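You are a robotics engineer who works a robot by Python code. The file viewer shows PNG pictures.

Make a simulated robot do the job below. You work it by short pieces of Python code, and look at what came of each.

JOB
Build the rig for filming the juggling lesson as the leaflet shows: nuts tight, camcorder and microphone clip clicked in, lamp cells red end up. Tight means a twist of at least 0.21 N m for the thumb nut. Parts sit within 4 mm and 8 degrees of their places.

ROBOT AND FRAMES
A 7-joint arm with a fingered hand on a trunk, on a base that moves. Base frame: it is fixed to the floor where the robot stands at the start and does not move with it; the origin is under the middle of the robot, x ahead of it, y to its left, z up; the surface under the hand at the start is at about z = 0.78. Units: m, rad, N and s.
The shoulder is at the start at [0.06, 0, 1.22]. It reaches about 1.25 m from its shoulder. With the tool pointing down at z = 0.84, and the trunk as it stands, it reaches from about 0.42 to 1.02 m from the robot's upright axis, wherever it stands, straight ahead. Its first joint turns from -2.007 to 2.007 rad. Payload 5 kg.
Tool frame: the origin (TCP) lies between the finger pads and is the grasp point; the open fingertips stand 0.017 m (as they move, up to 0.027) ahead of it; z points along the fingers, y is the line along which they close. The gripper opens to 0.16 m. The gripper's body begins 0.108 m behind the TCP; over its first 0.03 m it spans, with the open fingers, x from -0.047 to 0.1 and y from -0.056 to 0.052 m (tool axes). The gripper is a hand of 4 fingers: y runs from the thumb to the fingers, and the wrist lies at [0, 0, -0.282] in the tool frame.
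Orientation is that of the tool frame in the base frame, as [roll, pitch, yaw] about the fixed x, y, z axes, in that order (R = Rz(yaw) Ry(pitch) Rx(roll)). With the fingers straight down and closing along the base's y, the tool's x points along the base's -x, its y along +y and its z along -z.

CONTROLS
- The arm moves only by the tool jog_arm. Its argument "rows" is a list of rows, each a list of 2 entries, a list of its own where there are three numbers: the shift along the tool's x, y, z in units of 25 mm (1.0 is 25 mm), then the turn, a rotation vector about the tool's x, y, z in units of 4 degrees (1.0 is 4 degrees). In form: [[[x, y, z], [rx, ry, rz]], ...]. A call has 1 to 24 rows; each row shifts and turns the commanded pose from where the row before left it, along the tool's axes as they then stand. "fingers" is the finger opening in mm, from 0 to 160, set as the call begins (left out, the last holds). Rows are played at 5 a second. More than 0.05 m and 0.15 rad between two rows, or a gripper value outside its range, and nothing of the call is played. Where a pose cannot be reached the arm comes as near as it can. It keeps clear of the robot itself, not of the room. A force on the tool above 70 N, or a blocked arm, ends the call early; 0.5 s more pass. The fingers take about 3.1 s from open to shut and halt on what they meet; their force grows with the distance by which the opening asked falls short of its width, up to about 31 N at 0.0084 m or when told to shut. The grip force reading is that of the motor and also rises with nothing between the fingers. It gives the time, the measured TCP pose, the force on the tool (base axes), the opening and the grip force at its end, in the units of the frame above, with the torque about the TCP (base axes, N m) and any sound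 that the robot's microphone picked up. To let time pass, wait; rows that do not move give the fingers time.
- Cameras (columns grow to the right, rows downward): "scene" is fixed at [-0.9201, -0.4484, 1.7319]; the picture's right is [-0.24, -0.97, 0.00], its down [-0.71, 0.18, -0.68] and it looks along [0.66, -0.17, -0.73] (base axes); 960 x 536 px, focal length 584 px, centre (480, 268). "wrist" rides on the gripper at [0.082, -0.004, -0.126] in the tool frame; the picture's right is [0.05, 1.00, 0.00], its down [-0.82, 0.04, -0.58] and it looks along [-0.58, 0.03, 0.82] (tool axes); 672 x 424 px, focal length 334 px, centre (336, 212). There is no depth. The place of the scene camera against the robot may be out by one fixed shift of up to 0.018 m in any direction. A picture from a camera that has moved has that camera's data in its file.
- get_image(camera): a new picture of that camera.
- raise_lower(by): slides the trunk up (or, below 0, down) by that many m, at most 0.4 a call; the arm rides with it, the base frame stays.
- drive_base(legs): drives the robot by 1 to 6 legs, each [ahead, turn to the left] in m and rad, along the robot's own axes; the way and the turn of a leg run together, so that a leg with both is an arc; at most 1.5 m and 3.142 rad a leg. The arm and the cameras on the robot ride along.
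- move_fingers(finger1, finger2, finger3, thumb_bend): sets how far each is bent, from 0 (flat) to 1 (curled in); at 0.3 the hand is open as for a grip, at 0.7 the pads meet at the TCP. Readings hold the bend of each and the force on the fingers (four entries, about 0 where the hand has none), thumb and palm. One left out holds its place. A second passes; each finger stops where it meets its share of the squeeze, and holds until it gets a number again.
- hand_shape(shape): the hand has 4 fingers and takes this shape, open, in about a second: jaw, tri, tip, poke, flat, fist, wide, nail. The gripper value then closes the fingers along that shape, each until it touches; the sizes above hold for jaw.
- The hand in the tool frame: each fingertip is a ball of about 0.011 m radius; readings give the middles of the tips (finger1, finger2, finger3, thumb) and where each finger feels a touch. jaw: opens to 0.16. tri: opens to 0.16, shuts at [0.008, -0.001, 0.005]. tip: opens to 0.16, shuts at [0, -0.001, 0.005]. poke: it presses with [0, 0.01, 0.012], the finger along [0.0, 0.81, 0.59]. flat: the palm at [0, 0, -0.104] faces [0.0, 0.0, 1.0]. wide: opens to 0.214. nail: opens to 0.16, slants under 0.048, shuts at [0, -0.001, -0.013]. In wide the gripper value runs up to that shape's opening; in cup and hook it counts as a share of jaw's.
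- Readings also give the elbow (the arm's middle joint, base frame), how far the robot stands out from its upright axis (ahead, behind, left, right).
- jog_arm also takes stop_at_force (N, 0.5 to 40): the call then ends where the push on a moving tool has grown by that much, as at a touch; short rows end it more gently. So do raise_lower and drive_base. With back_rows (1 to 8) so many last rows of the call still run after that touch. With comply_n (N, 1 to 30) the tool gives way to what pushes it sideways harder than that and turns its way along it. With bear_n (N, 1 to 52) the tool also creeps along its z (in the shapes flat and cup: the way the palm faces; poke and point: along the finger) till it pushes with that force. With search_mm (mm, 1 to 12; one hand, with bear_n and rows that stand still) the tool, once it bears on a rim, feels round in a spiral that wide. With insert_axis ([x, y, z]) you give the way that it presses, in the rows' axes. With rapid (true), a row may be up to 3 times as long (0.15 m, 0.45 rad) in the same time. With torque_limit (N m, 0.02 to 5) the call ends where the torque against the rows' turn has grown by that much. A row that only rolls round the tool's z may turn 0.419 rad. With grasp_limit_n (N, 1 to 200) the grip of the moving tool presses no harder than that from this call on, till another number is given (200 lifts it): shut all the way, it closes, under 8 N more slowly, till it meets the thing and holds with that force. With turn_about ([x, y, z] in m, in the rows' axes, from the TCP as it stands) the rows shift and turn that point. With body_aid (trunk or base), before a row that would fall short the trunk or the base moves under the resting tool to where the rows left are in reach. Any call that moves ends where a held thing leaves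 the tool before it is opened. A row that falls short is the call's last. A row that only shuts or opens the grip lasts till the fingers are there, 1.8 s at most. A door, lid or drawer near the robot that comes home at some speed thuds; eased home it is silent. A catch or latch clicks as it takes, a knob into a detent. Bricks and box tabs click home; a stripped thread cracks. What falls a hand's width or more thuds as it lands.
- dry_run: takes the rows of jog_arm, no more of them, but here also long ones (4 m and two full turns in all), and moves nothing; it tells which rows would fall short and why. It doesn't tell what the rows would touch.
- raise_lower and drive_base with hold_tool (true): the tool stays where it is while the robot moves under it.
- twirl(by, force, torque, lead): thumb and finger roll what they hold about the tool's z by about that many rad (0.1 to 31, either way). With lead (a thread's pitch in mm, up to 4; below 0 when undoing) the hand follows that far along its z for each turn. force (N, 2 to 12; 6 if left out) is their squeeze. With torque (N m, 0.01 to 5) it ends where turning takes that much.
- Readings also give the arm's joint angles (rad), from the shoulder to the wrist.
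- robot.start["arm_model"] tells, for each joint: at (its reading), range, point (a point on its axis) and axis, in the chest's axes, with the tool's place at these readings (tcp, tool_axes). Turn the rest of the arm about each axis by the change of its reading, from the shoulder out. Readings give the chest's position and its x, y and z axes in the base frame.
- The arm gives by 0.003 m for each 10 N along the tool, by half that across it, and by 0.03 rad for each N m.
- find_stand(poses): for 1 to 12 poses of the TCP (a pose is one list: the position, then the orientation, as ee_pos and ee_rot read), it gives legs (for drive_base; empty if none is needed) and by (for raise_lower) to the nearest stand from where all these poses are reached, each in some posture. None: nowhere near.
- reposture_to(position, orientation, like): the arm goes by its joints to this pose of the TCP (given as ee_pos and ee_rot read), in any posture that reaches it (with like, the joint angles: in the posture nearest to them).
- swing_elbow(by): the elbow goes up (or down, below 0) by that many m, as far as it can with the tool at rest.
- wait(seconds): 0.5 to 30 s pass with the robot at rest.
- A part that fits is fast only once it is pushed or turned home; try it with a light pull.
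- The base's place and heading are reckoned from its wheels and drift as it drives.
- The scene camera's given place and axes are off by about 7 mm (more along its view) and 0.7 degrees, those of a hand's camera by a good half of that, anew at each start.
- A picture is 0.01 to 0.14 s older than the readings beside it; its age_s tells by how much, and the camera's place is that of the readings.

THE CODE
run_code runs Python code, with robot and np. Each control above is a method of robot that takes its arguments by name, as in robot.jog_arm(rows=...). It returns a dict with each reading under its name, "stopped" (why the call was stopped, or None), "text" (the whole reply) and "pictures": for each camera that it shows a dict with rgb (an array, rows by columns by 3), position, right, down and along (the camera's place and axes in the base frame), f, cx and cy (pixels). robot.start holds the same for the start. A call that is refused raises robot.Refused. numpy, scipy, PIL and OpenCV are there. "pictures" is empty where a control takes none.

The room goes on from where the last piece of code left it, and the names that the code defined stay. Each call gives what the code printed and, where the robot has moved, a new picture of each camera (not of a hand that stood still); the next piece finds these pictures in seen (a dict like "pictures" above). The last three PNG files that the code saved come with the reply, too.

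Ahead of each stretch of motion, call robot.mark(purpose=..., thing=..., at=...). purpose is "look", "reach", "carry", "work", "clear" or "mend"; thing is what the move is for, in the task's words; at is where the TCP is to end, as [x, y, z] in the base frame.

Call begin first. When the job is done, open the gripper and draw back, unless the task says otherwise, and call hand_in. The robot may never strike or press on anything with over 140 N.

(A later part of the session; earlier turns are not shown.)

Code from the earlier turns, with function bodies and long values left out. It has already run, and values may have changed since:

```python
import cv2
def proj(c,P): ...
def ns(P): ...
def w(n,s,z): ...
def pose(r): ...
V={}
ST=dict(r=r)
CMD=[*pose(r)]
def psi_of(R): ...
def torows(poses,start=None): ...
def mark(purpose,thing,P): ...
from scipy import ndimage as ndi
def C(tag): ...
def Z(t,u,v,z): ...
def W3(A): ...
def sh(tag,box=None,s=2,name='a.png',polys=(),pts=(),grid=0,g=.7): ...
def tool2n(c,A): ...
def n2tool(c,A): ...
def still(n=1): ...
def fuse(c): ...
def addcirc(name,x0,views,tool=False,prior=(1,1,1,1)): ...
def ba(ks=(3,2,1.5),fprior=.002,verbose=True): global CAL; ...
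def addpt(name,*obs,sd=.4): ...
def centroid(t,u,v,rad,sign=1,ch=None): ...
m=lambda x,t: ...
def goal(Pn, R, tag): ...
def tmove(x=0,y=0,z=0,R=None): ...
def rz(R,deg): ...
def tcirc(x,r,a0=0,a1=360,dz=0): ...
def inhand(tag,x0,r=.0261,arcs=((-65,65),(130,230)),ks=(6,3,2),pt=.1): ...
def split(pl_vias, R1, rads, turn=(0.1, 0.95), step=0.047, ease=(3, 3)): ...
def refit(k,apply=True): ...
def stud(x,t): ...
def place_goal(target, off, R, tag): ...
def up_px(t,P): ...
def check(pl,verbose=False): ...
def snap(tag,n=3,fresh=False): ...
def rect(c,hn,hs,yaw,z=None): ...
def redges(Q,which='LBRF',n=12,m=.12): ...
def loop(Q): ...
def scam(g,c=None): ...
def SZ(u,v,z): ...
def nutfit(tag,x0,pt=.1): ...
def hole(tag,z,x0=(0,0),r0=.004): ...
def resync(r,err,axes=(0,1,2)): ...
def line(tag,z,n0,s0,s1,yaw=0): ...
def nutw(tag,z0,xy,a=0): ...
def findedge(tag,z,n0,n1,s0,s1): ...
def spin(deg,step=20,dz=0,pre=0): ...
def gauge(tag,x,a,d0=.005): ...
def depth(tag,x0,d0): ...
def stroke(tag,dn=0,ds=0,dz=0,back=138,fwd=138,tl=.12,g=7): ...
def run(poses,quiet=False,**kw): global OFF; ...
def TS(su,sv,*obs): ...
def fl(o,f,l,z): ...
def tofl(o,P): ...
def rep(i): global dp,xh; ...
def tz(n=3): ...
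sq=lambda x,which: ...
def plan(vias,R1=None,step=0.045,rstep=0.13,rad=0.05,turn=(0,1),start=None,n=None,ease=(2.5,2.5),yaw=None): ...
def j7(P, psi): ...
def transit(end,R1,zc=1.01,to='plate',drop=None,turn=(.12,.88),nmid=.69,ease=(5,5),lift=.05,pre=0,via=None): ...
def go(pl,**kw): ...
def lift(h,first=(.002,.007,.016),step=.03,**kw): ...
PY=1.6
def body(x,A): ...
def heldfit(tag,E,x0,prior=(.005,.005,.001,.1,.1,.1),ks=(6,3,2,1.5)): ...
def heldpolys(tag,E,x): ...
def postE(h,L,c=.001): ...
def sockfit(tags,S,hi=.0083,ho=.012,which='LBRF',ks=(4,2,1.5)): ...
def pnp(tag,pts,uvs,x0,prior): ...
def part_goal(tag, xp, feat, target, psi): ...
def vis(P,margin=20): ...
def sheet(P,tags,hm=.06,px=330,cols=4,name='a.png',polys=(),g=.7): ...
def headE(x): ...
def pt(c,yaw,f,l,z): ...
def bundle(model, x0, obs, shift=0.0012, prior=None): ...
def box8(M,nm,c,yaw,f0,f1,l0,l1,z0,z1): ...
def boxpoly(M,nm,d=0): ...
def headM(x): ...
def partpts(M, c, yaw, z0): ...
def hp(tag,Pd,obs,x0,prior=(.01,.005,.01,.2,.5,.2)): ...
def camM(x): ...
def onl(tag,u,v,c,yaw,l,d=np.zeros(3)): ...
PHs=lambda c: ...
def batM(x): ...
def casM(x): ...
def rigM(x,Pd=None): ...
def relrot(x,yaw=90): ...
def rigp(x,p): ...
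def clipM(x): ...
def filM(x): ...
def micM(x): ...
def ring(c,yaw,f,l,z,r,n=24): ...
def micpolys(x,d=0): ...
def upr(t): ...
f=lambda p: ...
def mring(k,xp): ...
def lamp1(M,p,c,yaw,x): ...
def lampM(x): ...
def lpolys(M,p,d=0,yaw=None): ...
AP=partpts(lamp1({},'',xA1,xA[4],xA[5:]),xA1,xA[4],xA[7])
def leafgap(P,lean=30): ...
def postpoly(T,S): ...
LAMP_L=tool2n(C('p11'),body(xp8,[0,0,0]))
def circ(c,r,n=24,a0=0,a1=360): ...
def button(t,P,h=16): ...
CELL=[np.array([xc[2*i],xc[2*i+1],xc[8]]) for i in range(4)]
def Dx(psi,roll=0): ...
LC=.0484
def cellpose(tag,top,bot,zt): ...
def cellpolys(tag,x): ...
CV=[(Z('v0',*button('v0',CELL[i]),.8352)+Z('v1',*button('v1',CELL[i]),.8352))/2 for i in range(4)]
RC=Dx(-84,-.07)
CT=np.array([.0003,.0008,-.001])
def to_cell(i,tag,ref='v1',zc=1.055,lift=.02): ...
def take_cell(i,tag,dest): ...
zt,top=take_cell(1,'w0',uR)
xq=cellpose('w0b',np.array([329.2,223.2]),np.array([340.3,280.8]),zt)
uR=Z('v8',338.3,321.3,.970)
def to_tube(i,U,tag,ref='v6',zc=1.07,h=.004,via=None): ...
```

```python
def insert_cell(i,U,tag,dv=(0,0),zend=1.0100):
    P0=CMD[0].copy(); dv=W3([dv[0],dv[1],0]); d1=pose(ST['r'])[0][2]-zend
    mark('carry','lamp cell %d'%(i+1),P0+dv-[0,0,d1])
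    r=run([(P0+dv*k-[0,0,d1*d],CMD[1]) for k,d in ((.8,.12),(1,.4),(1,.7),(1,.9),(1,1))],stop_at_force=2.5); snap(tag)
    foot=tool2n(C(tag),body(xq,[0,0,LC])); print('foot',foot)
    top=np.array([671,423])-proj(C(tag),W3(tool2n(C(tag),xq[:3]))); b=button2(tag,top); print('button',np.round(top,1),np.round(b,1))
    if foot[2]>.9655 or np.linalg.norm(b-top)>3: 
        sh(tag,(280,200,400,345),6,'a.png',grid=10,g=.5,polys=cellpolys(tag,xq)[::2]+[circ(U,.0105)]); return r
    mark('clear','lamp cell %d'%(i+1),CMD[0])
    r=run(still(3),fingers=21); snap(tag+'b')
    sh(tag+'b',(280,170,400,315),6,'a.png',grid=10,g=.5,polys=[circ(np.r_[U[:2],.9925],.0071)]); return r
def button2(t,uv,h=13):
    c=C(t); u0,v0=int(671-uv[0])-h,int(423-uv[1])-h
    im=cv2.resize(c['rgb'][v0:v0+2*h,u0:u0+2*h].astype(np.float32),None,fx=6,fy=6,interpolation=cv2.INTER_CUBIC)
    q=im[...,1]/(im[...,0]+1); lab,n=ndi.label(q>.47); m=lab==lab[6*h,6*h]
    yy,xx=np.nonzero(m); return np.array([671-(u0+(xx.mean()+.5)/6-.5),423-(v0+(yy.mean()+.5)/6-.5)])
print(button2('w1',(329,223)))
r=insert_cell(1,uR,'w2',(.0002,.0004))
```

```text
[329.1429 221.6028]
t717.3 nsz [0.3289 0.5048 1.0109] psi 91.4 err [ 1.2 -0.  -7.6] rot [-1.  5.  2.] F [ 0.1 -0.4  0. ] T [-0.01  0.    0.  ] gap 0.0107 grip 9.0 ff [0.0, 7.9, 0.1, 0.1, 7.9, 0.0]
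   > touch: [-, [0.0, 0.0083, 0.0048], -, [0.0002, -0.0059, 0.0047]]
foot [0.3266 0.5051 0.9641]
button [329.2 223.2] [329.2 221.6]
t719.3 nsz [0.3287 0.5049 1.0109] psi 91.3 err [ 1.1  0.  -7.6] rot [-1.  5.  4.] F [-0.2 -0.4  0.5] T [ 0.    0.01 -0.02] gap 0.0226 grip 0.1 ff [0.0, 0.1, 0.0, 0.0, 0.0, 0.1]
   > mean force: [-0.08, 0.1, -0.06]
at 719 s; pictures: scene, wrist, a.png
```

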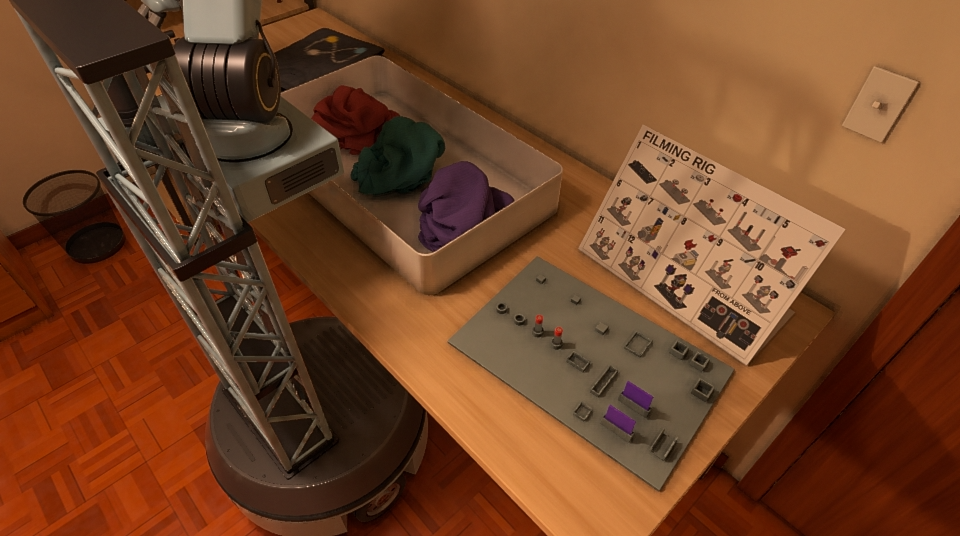

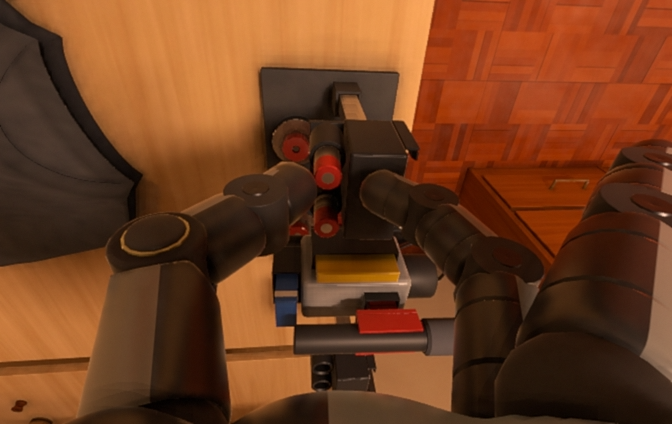

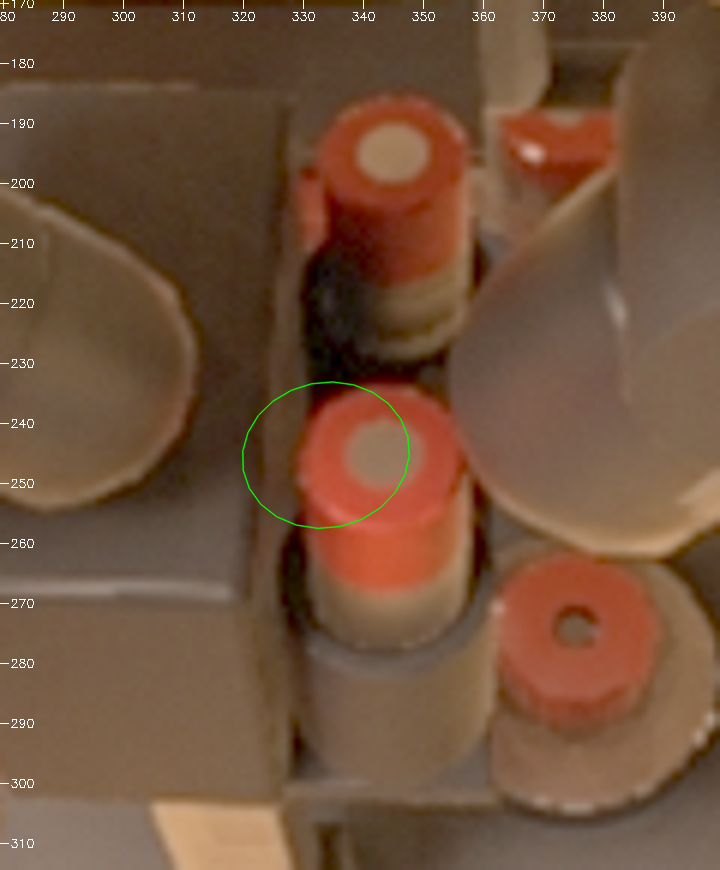

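```python
print(Z('w2b',343.5,244.8,.9925),Z('w2b',344.8,194.8,.9925),Z('w2b',319.5,268,.989))
CT=np.array([.0003,.0018,-.001])
r=to_cell(2,'x0',ref='w0')
```

```text
[0.3317 0.5055 0.9925] [0.3301 0.5377 0.9925] [0.3202 0.4939 0.989 ]
yaw -176, j7 -77 -> -67
t724.6 nsz [ 0.5199 -0.5868  0.8599] psi -83.9 err [-0.1 -1.7 -3.4] rot [-1.  3. -3.] F [ 0.   0.7 -0.6] T [0.   0.01 0.02] gap 0.03 grip 0.1 ff [0.0, 0.0, 0.0, 0.1, 0.0, 0.0]
   joints [1.08, 0.737, -0.07, 2.073, 0.356, 0.325, -1.527]
t725.9 nsz [ 0.5196 -0.5857  0.836 ] psi -83.9 err [-0.4 -0.6 -5.3] rot [-1.  1. -3.] F [-0.4 -0.   0.1] T [-0.04 -0.03 -0.02] gap 0.0236 grip 0.0 ff [0.0, 0.0, 0.0, 0.0, 0.0, 0.1]
[ 0.5223 -0.5856  0.8352] [0.0002 0.0026 0.0009]
[[-0.0014  0.0235  0.0063]
 [-0.0005 -0.0258  0.0037]]
at 726 s; pictures: scene, wrist, a.png
```

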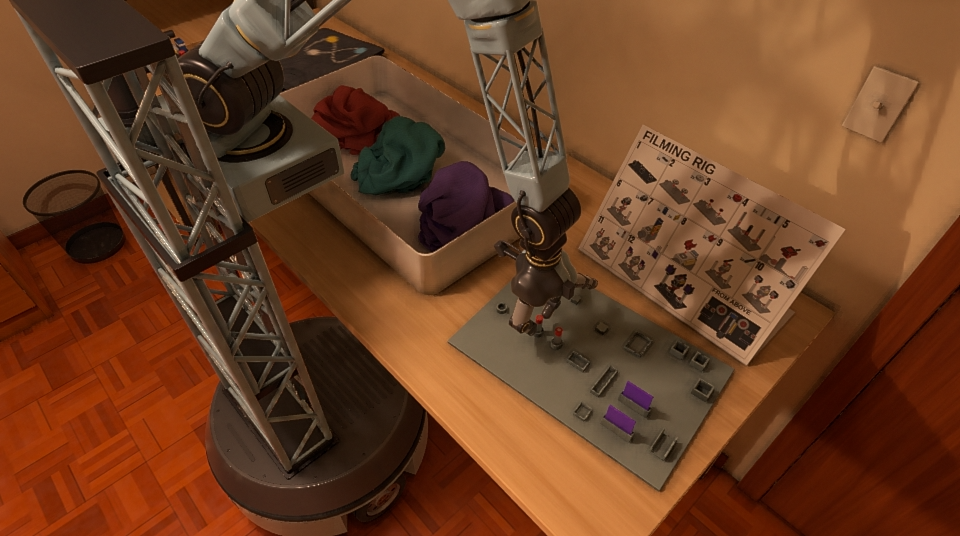

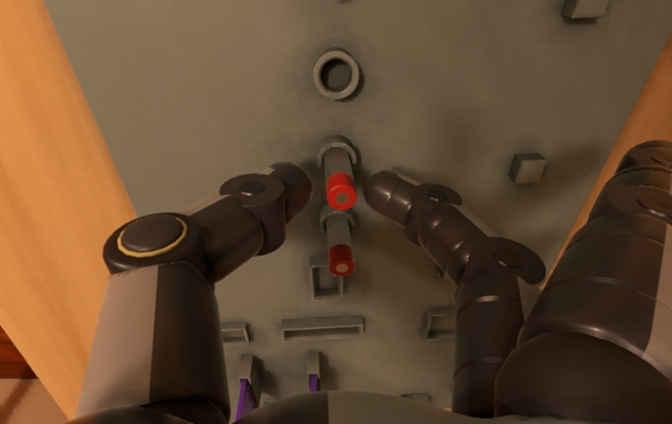

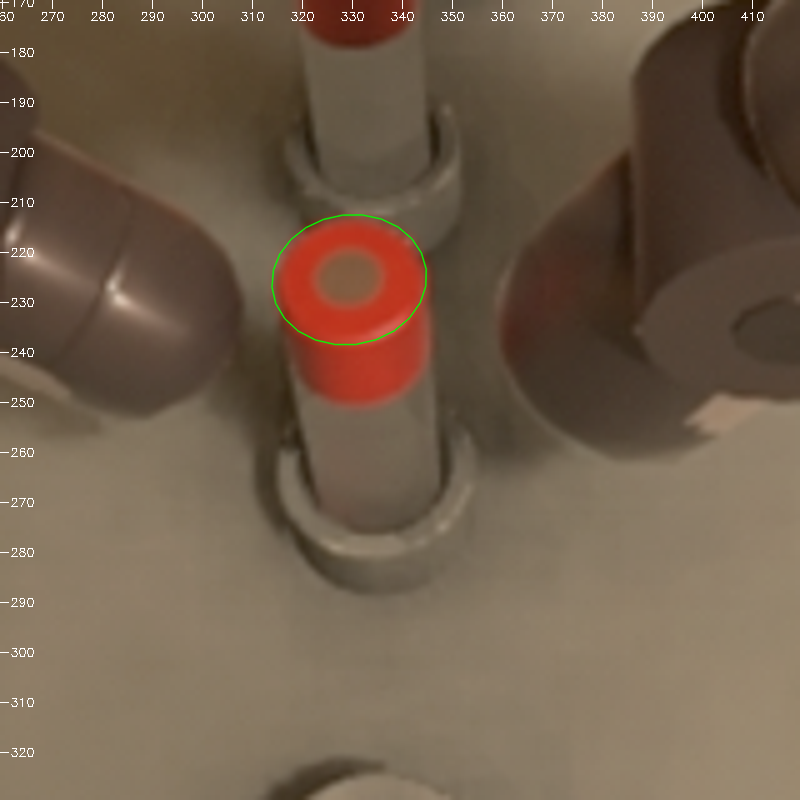

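```python
def take_cell(i,tag,dest,dz=0,dx=0):
    k=C(tag); T=Z(tag,*button2(tag,(330,224)),.8352)
    P=CMD[0]+[0,0,-dz]+CMD[1][:,0]*dx
    r=run([(P,CMD[1])]*5,fingers=0,grasp_limit_n=9); ff=r['finger forces']
    zt=n2tool(k,T)[2]+(pose(r)[0][2]-pose(V[tag]['r'])[0][2])
    if ff[1]<5 or ff[4]<5: print('not held'); return None,None
    mark('carry','lamp cell %d'%(i+1),w(dest[0],dest[1],1.01))
    r=lift(.04); snap(tag+'b')
    top=button2(tag+'b',(329,223)); print(zt,top)
    sh(tag+'b',(290,195,380,295),10,'a.png',grid=10)
    return zt,top
UL=np.array([.3191,.7541,.970]); UR=np.array([.3200,.7227,.970])
zt,top=take_cell(2,'x0',UL,dz=.0015)
```

```text
t727.4 nsz [ 0.5203 -0.5852  0.8347] psi -83.9 err [ 0.2 -0.1 -5.1] rot [-1.  1. -3.] F [ 0.4  0.1 -0.3] T [ 0.01 -0.02 -0.01] gap 0.0109 grip 9.2 ff [0.0, 7.5, 0.0, 0.0, 7.2, 0.1]
   > mean force: [-0.05, -0.23, -0.02]
   > touch: [-, [-0.0001, 0.0062, 0.0055], -, [0.0003, -0.0079, 0.0041]]
t728.9 nsz [ 0.519  -0.5869  0.8736] psi -83.9 err [-1.  -1.8 -6.2] rot [-3.  1. -4.] F [1.  0.2 0.5] T [ 0.01  0.02 -0.03] gap 0.0109 grip 9.1 ff [0.0, 7.5, 0.0, 0.1, 7.4, 0.0]
   > touch: [-, [-0.0001, 0.0065, 0.0061], -, [0.0, -0.0075, 0.0035]]
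-0.0004078952498420851 [332.4662 221.6294]
at 729 s; pictures: scene, wrist, a.png
```

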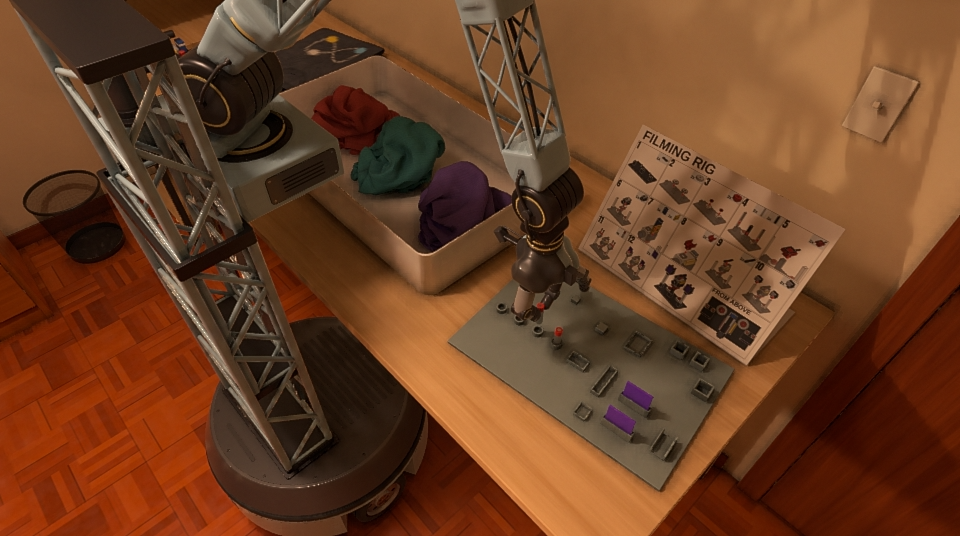

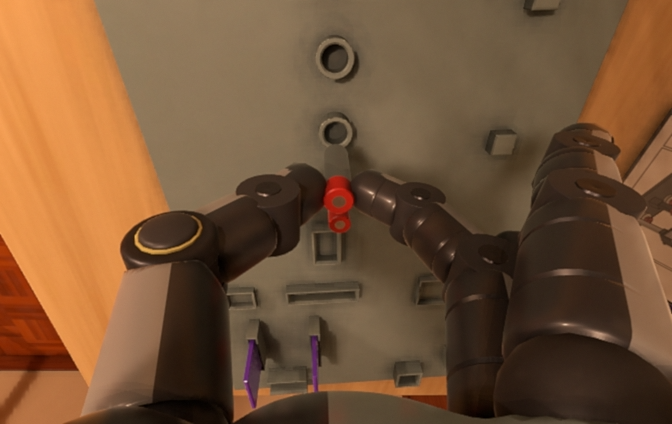

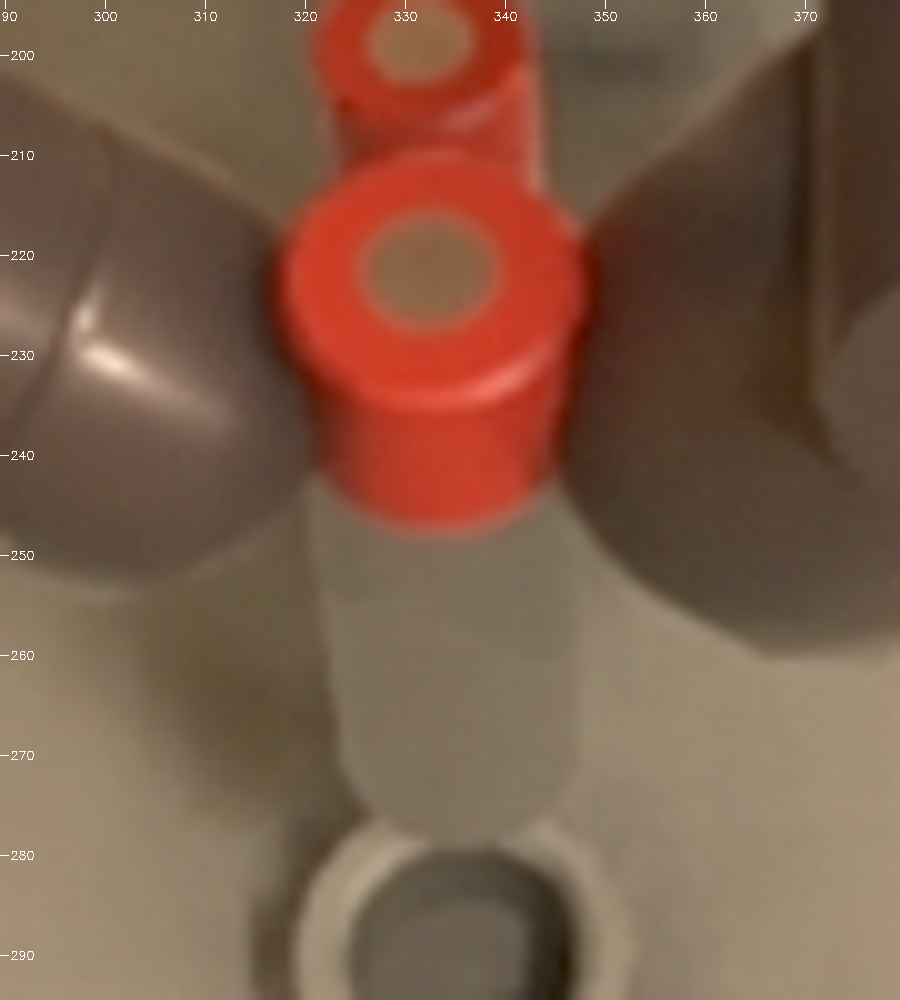

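```python
xq=cellpose('x0b',top,np.array([335.8,279.7]),zt-.0005)
Pg,Rg=part_goal('v5',xq,[0,0,LC],UL+[.001,0,.028],PY+90)
pl=transit(Pg,Rg,zc=1.09,to='plate',drop=.03,lift=.005,nmid=.69)
for P,R in pl[12:]: print(np.round(ns(P),3),round(psi_of(R)))
dr=robot.dry_run(rows=torows(pl))['text']; print(dr[:200])
if 'every row is in reach' in dr:
    mark('carry','lamp cell 3',Pg-[0,0,.035])
    r=go(pl); snap('x1')
    sh('x1',(245,200,385,380),6,'a.png',grid=10,g=.5,polys=cellpolys('x1',xq)[::2]+[circ(u,.0105) for u in(UL,UR)])
```

```text
top [-0.0007  0.0011 -0.0009] dir [ 0.014 -0.031  0.999] bottom [-0.     -0.0004  0.0475] world dir [ 0.039  0.016 -0.999]
yaw 176, j7 -89 -> -97
[0.669 0.127 1.095] 16
[0.646 0.209 1.094] 27
[0.614 0.288 1.094] 39
[0.575 0.364 1.093] 51
[0.529 0.436 1.093] 63
[0.482 0.507 1.092] 75
[0.435 0.578 1.092] 87
[0.391 0.646 1.091] 92
[0.355 0.699 1.09 ] 92
[0.33  0.738 1.088] 92
[0.321 0.752 1.066] 92
[0.32  0.753 1.053] 92
every row is in reach
fingertips at the last pose, as now bent (base frame): [[0.738, 0.151, 1.047], [0.807, 0.091, 1.04], [0.793, 0.175, 1.045], [0.823, 0.063, 1.041]]
t734.6 nsz [0.3205 0.7537 1.0481] psi 91.6 err [ 0.1  1.  -5. ] rot [1. 1. 0.] F [-0.   0.6  0.8] T [-0.03  0.03  0.  ] gap 0.0108 grip 8.9 ff [0.0, 7.2, 0.0, 0.0, 7.2, 0.0]
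   > touch: [-, [0.0, 0.0063, 0.0053], -, [0.0003, -0.0063, 0.0046]]
   joints [-1.098, 0.983, 0.651, 1.15, -0.548, 1.168, -1.393]
at 735 s; pictures: scene, wrist, a.png
```

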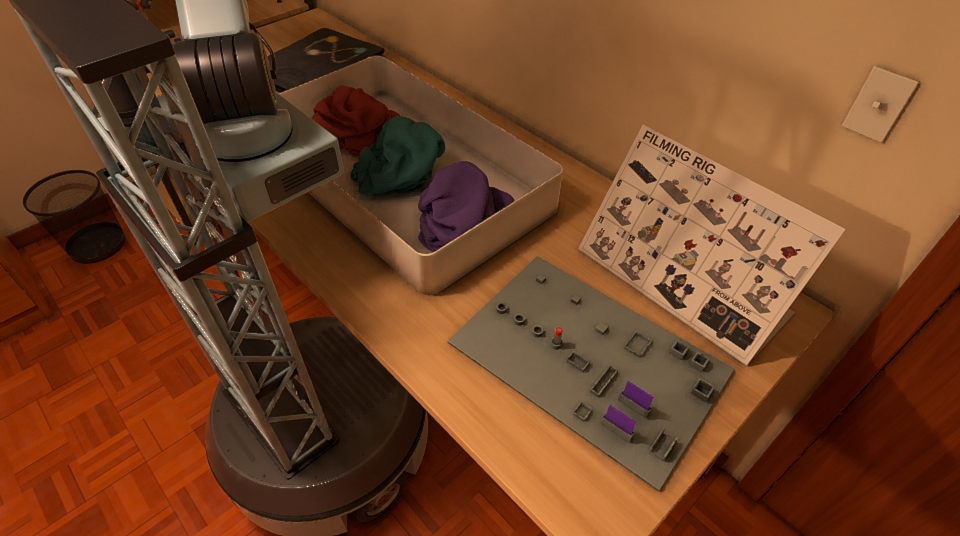

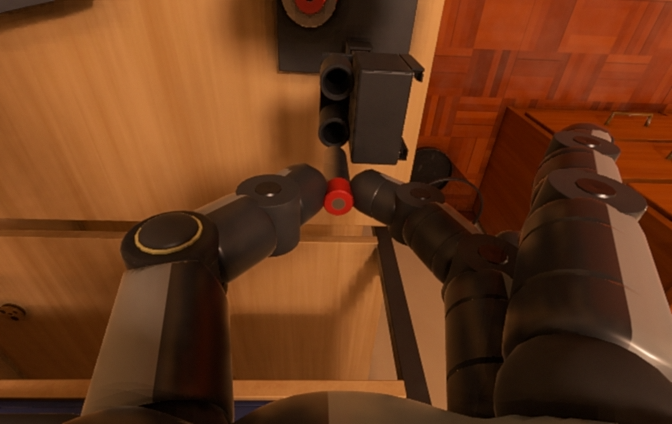

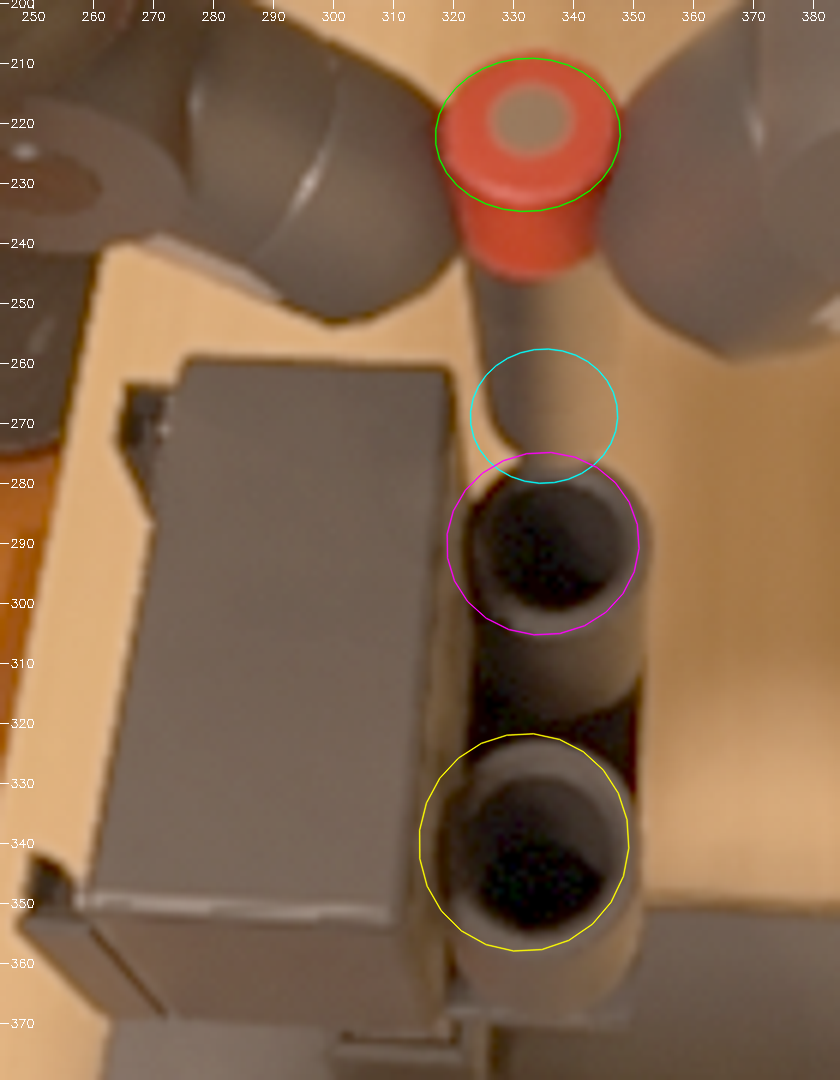

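```python
sh('x1',(310,200,370,310),10,'a.png',grid=10,g=.6)
print(button2('x1',(333,220)))
c=C('x1'); im=c['rgb'][::-1,::-1].astype(int)
for v in (250,256,262,268): print(v,[ (u,tuple(im[v,u])) for u in range(346,354)])
```

```text
[332.9763 219.4928]
250 [(346, (np.int64(114), np.int64(67), np.int64(32))), (347, (np.int64(119), np.int64(71), np.int64(36))), (348, (np.int64(123), np.int64(75), np.int64(41))), (349, (np.int64(110), np.int64(67), np.int64(38))), (350, (np.int64(82), np.int64(45), np.int64(22))), (351, (np.int64(56), np.int64(28), np.int64(11))), (352, (np.int64(48), np.int64(26), np.int64(14))), (353, (np.int64(47), np.int64(28), np.int64(18)))]
256 [(346, (np.int64(115), np.int64(67), np.int64(31))), (347, (np.int64(119), np.int64(68), np.int64(31))), (348, (np.int64(125), np.int64(72), np.int64(33))), (349, (np.int64(131), np.int64(76), np.int64(36))), (350, (np.int64(135), np.int64(77), np.int64(36))), (351, (np.int64(133), np.int64(76), np.int64(35))), (352, (np.int64(132), np.int64(75), np.int64(34))), (353, (np.int64(132), np.int64(75), np.int64(35)))]
262 [(346, (np.int64(123), np.int64(73), np.int64(35))), (347, (np.int64(126), np.int64(74), np.int64(35))), (348, (np.int64(130), np.int64(76), np.int64(36))), (349, (np.int64(129), np.int64(74), np.int64(34))), (350, (np.int64(128), np.int64(72), np.int64(32))), (351, (np.int64(127), np.int64(71), np.int64(32))), (352, (np.int64(126), np.int64(71), np.int64(31))), (353, (np.int64(124), np.int64(70), np.int64(30)))]
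268 [(346, (np.int64(124), np.int64(73), np.int64(35))), (347, (np.int64(127), np.int64(74), np.int64(36))), (348, (np.int64(130), np.int64(76), np.int64(36))), (349, (np.int64(132), np.int64(76), np.int64(35))), (350, (np.int64(131), np.int64(75), np.int64(34))), (351, (np.int64(130), np.int64(73), np.int64(33))), (352, (np.int64(129), np.int64(73), np.int64(33))), (353, (np.int64(127), np.int64(72), np.int64(31)))]
at 735 s; pictures: a.png
```

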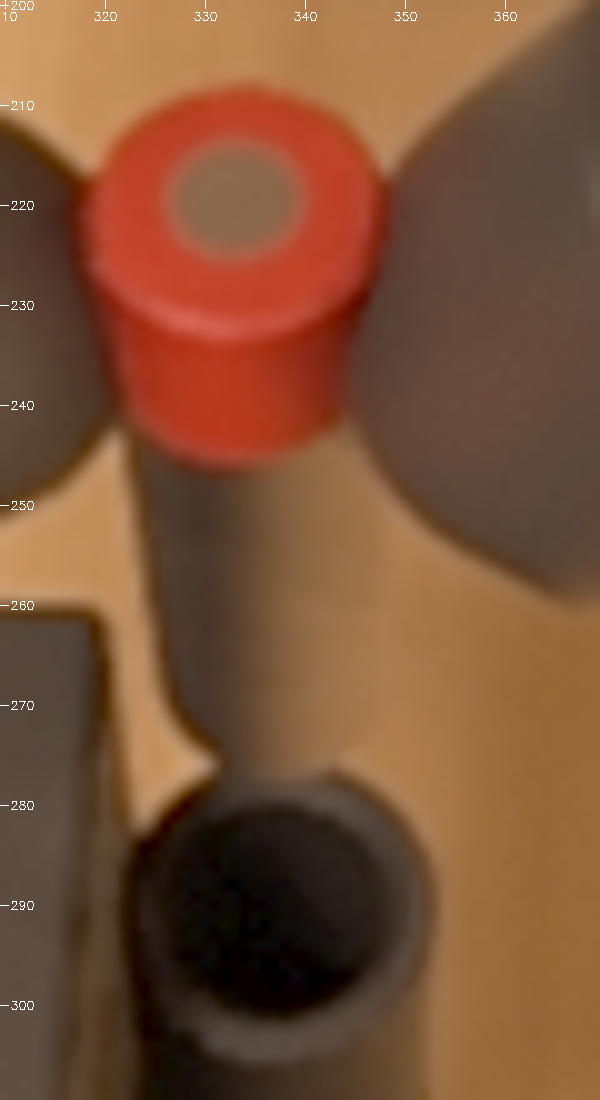

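```python
xq=cellpose('x1',np.array([333.0,219.5]),np.array([339.2,277.8]),-.0009)
pk3=[('yFL1',275,258.8),('yBL1',320,260.7),('yFR1',258,350),('yBR1',310,352.7),('yFR0',273,369.3),('rFR0',262.5,369),('rFR1',247,353.5),('rFL1',264.7,263.3),('uL',337.4,290.7),('uR',333.8,340.8)]
x3,_=bundle(lambda x:rigM(x,AP),np.r_[LAMP_L,PY,0,0],[('x1',*p) for p in pk3],shift=1e-5,prior=[.01,.01,.01,5,.05,.05])
UL=Z('x1',337.4,290.7,.9703); UR=Z('x1',333.8,340.8,.9703); print(UL,UR,np.linalg.norm(UL-UR))
Pg,Rg=part_goal('x1',xq,[0,0,LC],UL+[-.0003,0,.003],PY+90)
print(ns(Pg-CMD[0]))
mark('carry','lamp cell 3',Pg-[0,0,.009])
r=run(plan([Pg+[0,0,.014],Pg],Rg,step=.010,rad=.01,ease=(1.5,2.5))); snap('x2')
print(tool2n(C('x2'),body(xq,[0,0,LC])))
sh('x2',(300,200,380,345),7,'a.png',grid=10,g=.5,polys=cellpolys('x2',xq)[::2]+[circ(u,.0105) for u in(UL,UR)])
```

```text
top [-0.0019  0.001  -0.0009] dir [ 0.014 -0.06   0.998] bottom [-0.0012 -0.002   0.0474] world dir [ 0.031 -0.002 -1.   ]
x [ 0.2957  0.7367  0.9898  1.5026 -0.0089 -0.0124] 
sd [0.0002 0.0002 0.0006 0.1946 0.0056 0.0051] 
shifts {'x1': [-0.0, 0.0, 0.0]} rms px 0.46
[0.3208 0.7534 0.9703] [0.3213 0.7219 0.9703] 0.031524623567282986
[ 0.0004 -0.002  -0.0279]
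t736.1 nsz [0.3211 0.7515 1.0191] psi 91.4 err [ 0.3  0.7 -6.1] rot [ 3. -0.  4.] F [-0.2  0.5  0.2] T [-0.04 -0.    0.  ] gap 0.0112 grip 4.0 ff [0.0, 3.8, 0.0, 0.0, 3.9, 0.0]
   > touch: [-, [-0.0028, 0.0073, 0.0057], -, [-0.0004, -0.0065, 0.0037]]
[0.3196 0.7529 0.9714]
at 736 s; pictures: scene, wrist, a.png
```

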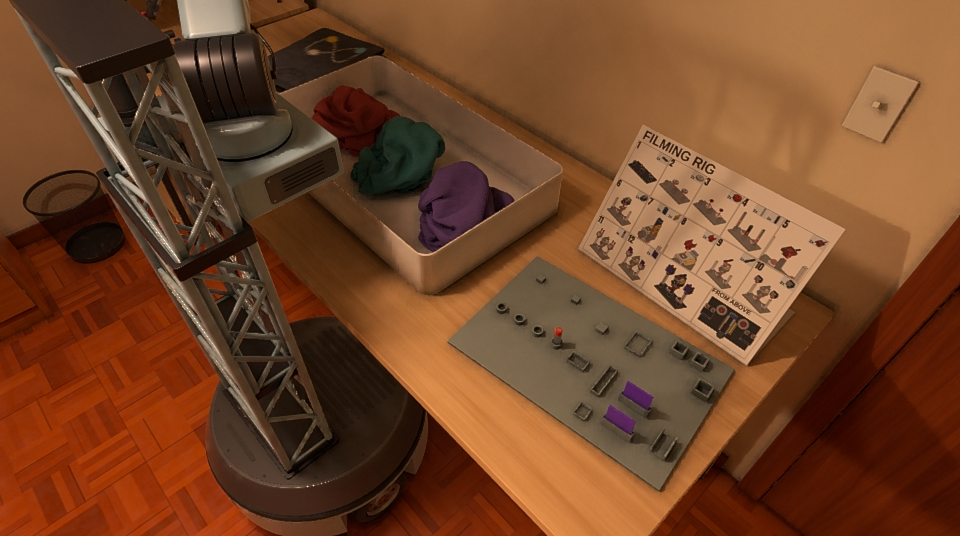

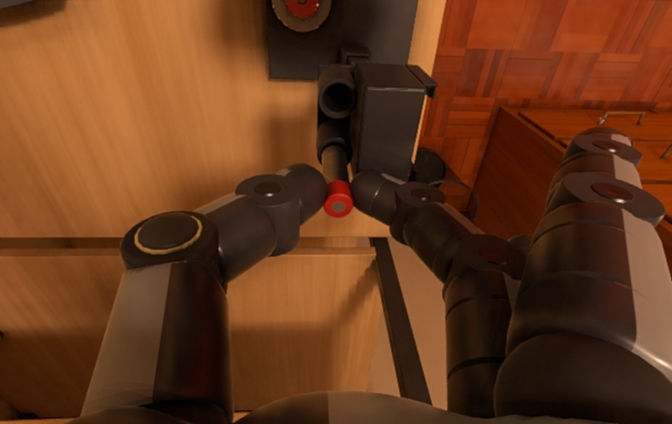

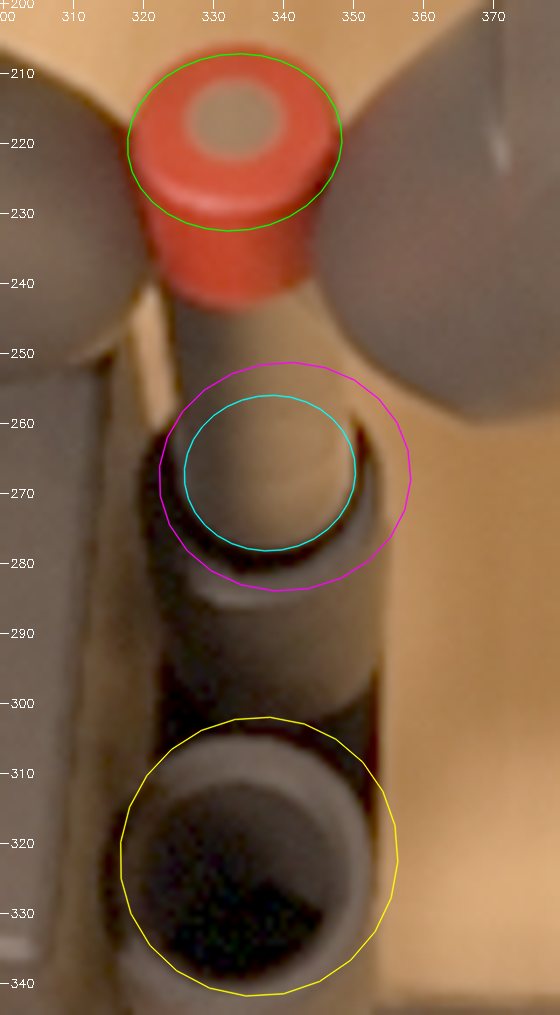

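```python
xq=cellpose('x2',np.array([333.0,216.5]),np.array([339.0,278.0]),-.0009)
P0=CMD[0].copy(); dv=W3([-.0003,-.001,0]); d1=pose(ST['r'])[0][2]-1.0105
mark('carry','lamp cell 3',P0+dv-[0,0,d1])
r=run([(P0+dv*k-[0,0,d1*d],CMD[1]) for k,d in ((.3,.3),(.7,.65),(1,.9),(1,1))],stop_at_force=2.5); snap('x3',n=2)
sh('x3',(290,190,390,335),7,'a.png',grid=10,g=.5,polys=cellpolys('x3',xq)[::2])
```

```text
top [-0.0035  0.0011 -0.0009] dir [ 0.054 -0.062  0.997] bottom [-0.0009 -0.0019  0.0473] world dir [ 0.003 -0.039 -0.999]
t737.2 nsz [0.3227 0.7504 1.0104] psi 91.4 err [ 2.2  0.6 -6.2] rot [ 3. -0.  4.] F [ 0.5 -0.3 -0.8] T [ 0.    0.01 -0.02] gap 0.0112 grip 4.1 ff [0.0, 3.7, 0.0, 0.1, 3.9, 0.0]
   > touch: [-, [-0.0024, 0.0071, 0.0062], -, [-0.0009, -0.0068, 0.0038]]
at 737 s; pictures: scene, wrist, a.png
```

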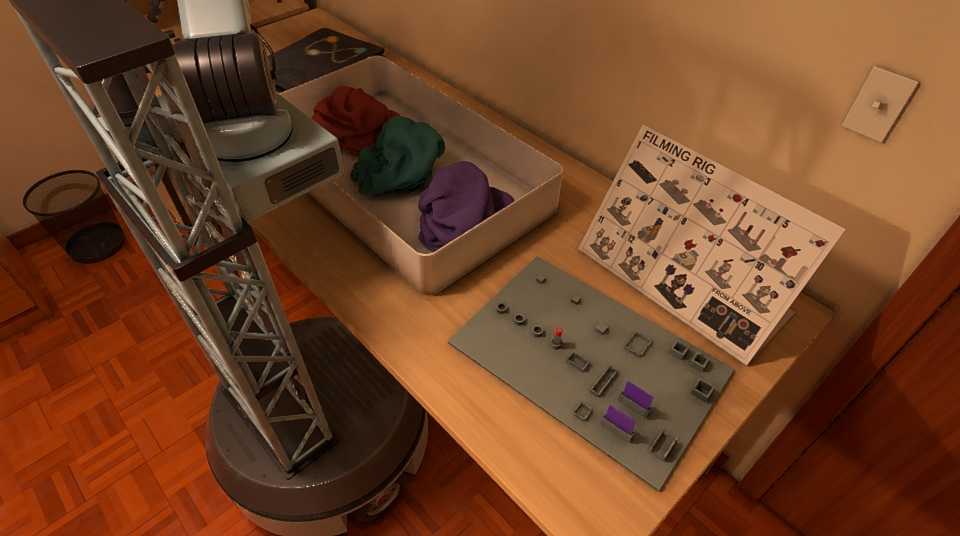

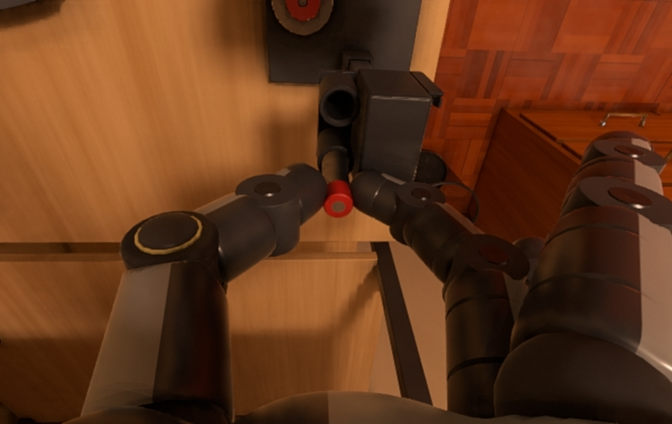

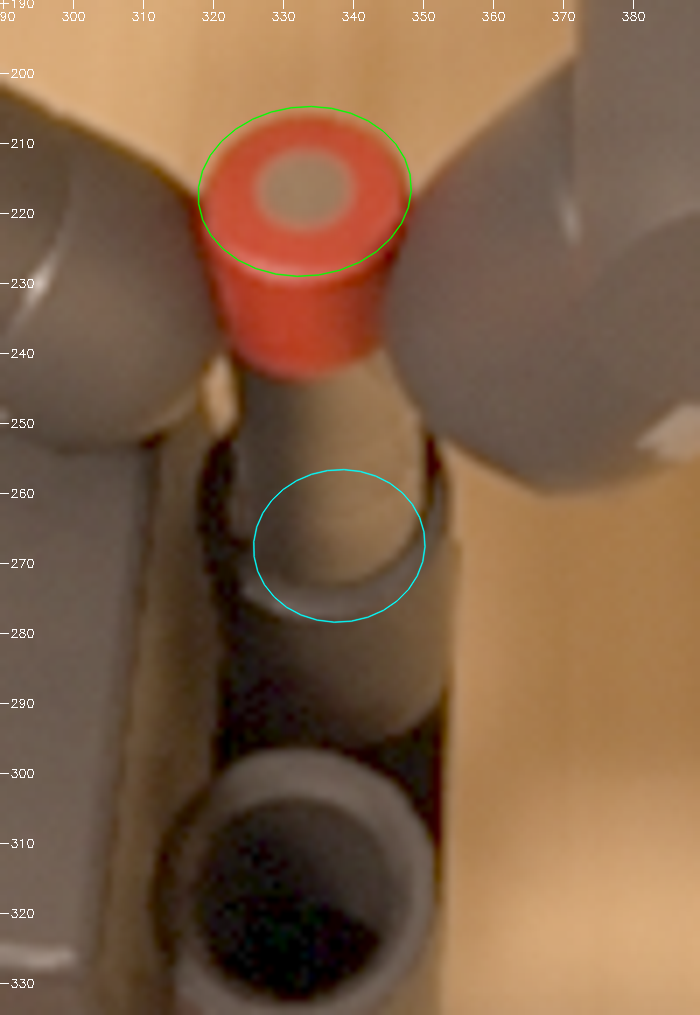

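```python
mark('clear','lamp cell 3',CMD[0])
r=run(still(3),fingers=21); snap('x4')
sh('x4',(280,200,400,345),6,'a.png',grid=10,g=.5,polys=[circ(np.r_[UL[:2],.9925],.0071)])
```

```text
t739.1 nsz [0.3226 0.7504 1.0106] psi 91.4 err [ 2.1  0.7 -6. ] rot [ 3. -0.  4.] F [0.3 0.9 0.8] T [ 0.   -0.01  0.  ] gap 0.0203 grip 0.0 ff [0.0, 0.1, 0.0, 0.0, 0.1, 0.0]
   > mean force: [-0.04, -0.04, 0.01]
at 739 s; pictures: scene, wrist, a.png
```

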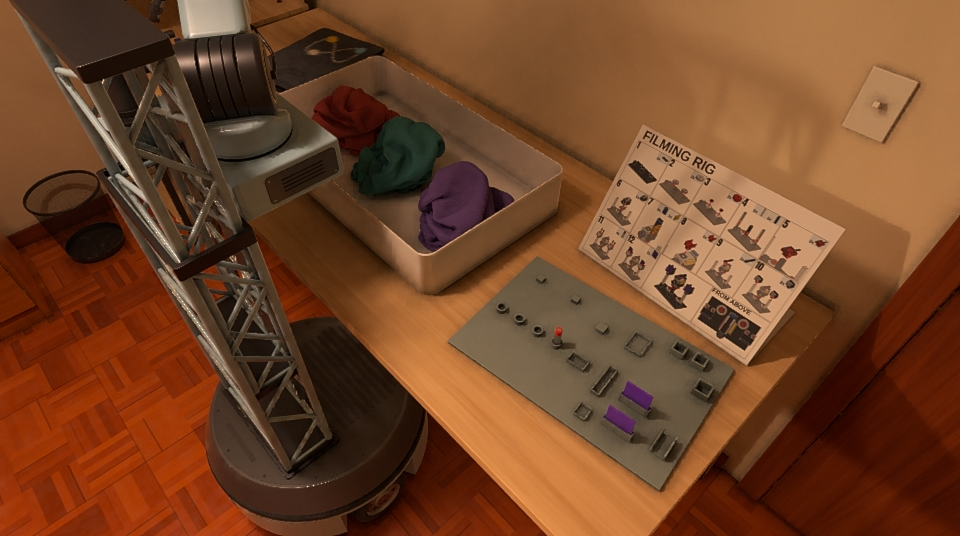

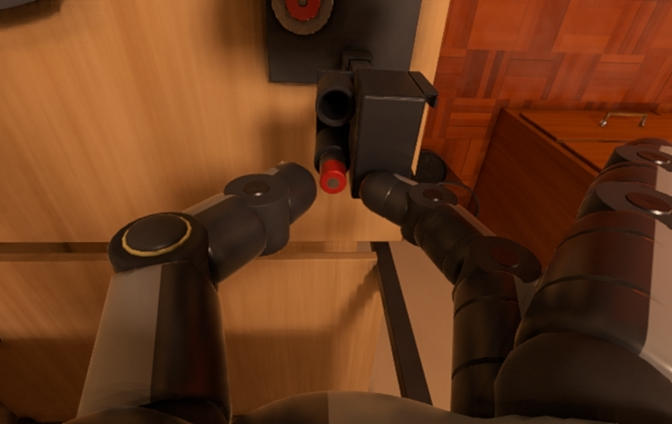

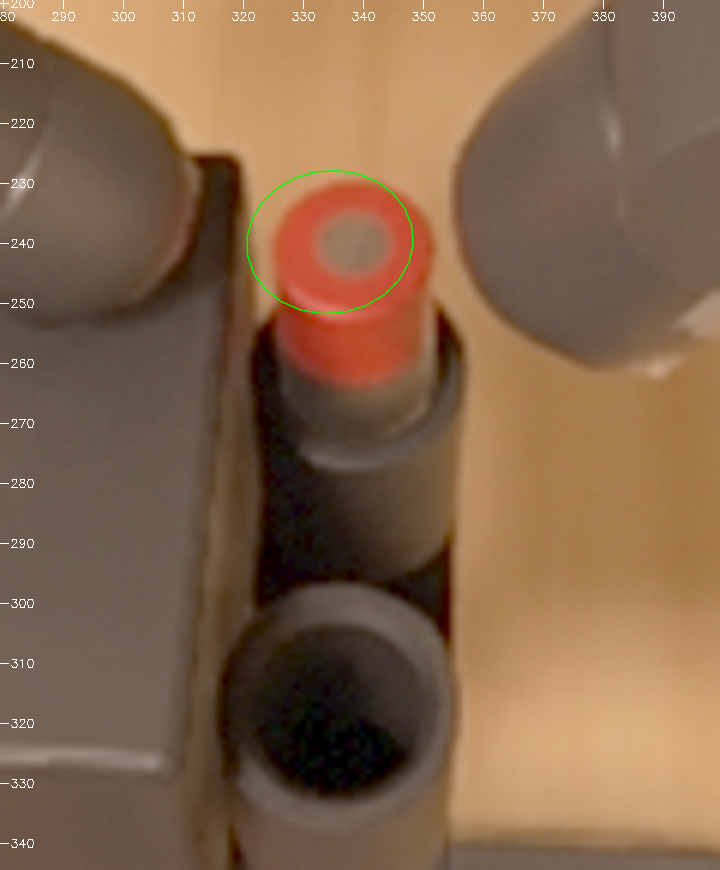

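```python
UR=Z('x4',335.6,317.3,.9703); print(UR)
CT=np.array([.0009,.001,-.0015]); CV[3]=CV[3]+[-.0004,-.0004,0]
r=to_cell(3,'y0',ref='x0',zc=1.078,lift=.03)
```

```text
[0.3229 0.721  0.9703]
yaw -176, j7 -80 -> -68
t744.5 nsz [ 0.5334 -0.6269  0.8565] psi -84.1 err [ 3.2  2.7 -4.5] rot [ 3.  0. -1.] F [0.2 0.1 1. ] T [0.   0.02 0.02] gap 0.0278 grip 0.1 ff [0.0, 0.0, 0.0, 0.1, 0.0, 0.0]
   joints [1.082, 0.782, -0.082, 1.965, 0.311, 0.387, -1.482]
t745.6 nsz [ 0.5321 -0.6307  0.8344] psi -84.1 err [ 1.9 -1.1 -4.6] rot [ 3. -2. -1.] F [-1.2 -0.3  0.7] T [0.   0.   0.02] gap 0.0226 grip 0.1 ff [0.0, 0.0, 0.0, 0.0, 0.1, 0.1]
[ 0.5311 -0.6295  0.8352] [ 0.0009 -0.0009 -0.0003]
[[ 0.0005  0.0216  0.0059]
 [ 0.0005 -0.025   0.0056]]
at 746 s; pictures: scene, wrist, a.png
```

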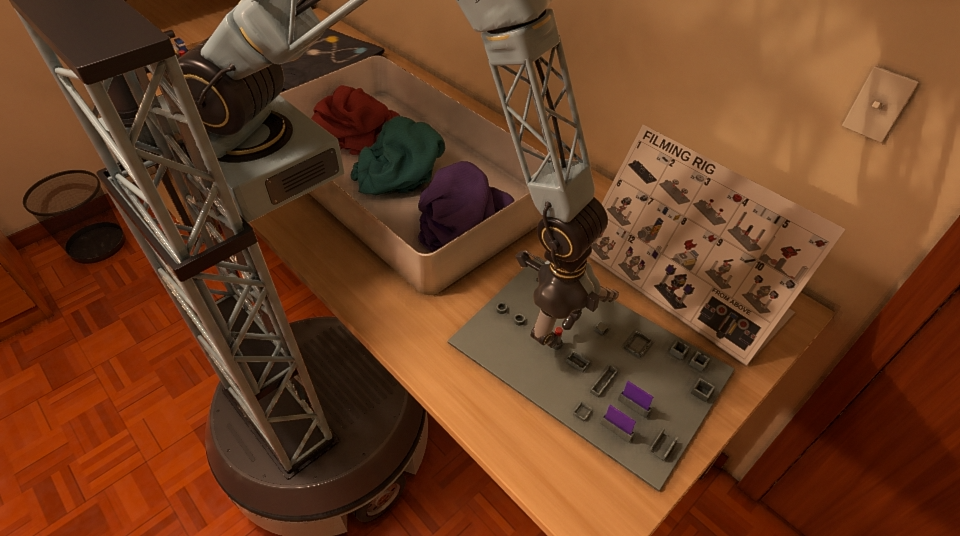

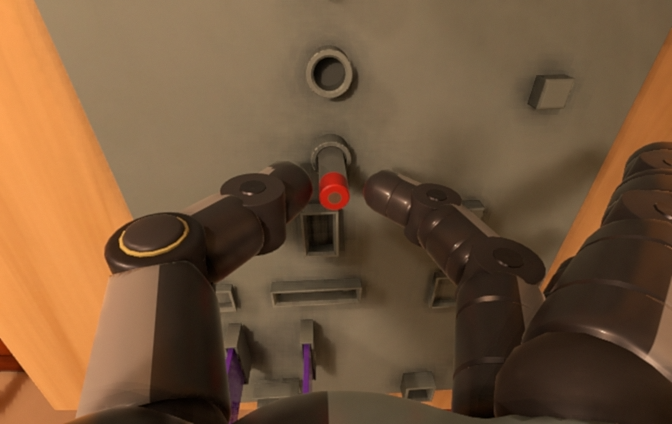

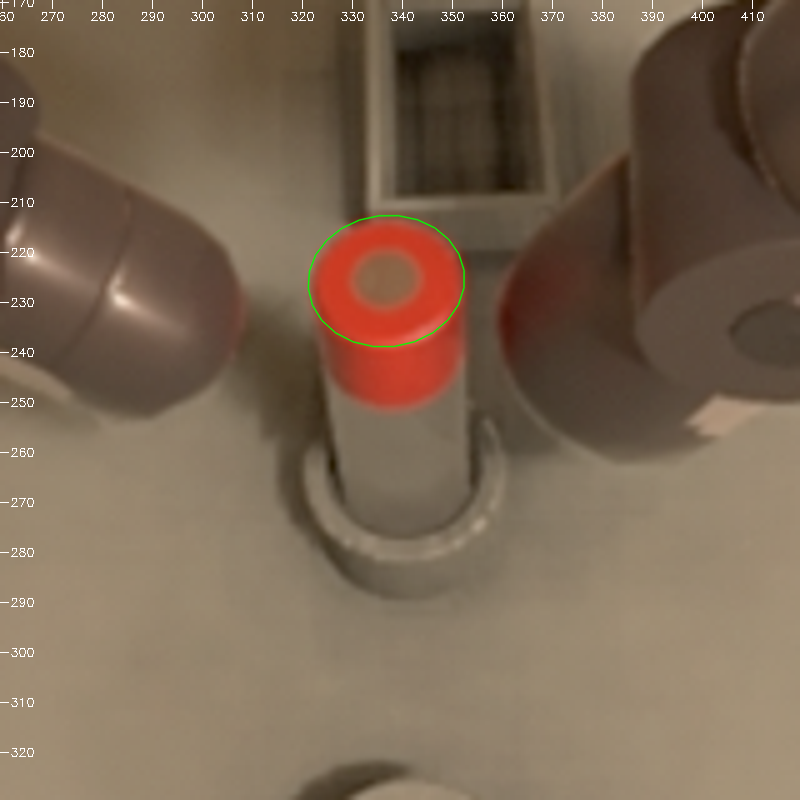

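```python
def take_cell(i,tag,dest,dz=0,seed=(330,224)):
    k=C(tag); T=Z(tag,*button2(tag,seed),.8352)
    P=CMD[0]+[0,0,-dz]
    r=run([(P,CMD[1])]*5,fingers=0,grasp_limit_n=9); ff=r['finger forces']
    zt=n2tool(k,T)[2]+(pose(r)[0][2]-pose(V[tag]['r'])[0][2])
    if ff[1]<5 or ff[4]<5: print('not held'); return None,None
    mark('carry','lamp cell %d'%(i+1),w(dest[0],dest[1],1.01))
    r=lift(.04); snap(tag+'b')
    top=button2(tag+'b',(330,223)); print(zt,top)
    sh(tag+'b',(290,195,380,295),10,'a.png',grid=10)
    return zt,top
zt,top=take_cell(3,'y0',UR,dz=.0008,seed=(337,225))
```

```text
t747.6 nsz [ 0.5321 -0.6296  0.8336] psi -84.1 err [ 1.9 -0.  -4.6] rot [ 3. -2. -1.] F [ 0.1 -0.4  0.1] T [-0.02  0.    0.01] gap 0.0099 grip 9.1 ff [0.0, 8.2, 0.0, 0.1, 8.3, 0.0]
   > mean force: [-0.41, 0.25, -0.24]
   > touch: [-, [0.0008, 0.0082, 0.0052], -, [0.0012, -0.0052, 0.0055]]
t749.0 nsz [ 0.5301 -0.6299  0.8739] psi -84.1 err [-0.1 -0.3 -4.3] rot [ 3. -2. -1.] F [ 0.1 -0.4 -0.7] T [-0.02 -0.01  0.01] gap 0.0099 grip 9.2 ff [0.0, 8.3, 0.0, 0.0, 8.3, 0.0]
   > touch: [-, [0.0013, 0.0078, 0.0049], -, [0.0012, -0.0067, 0.0053]]
-0.0011463127298735611 [327.6112 222.3778]
at 749 s; pictures: scene, wrist, a.png
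```

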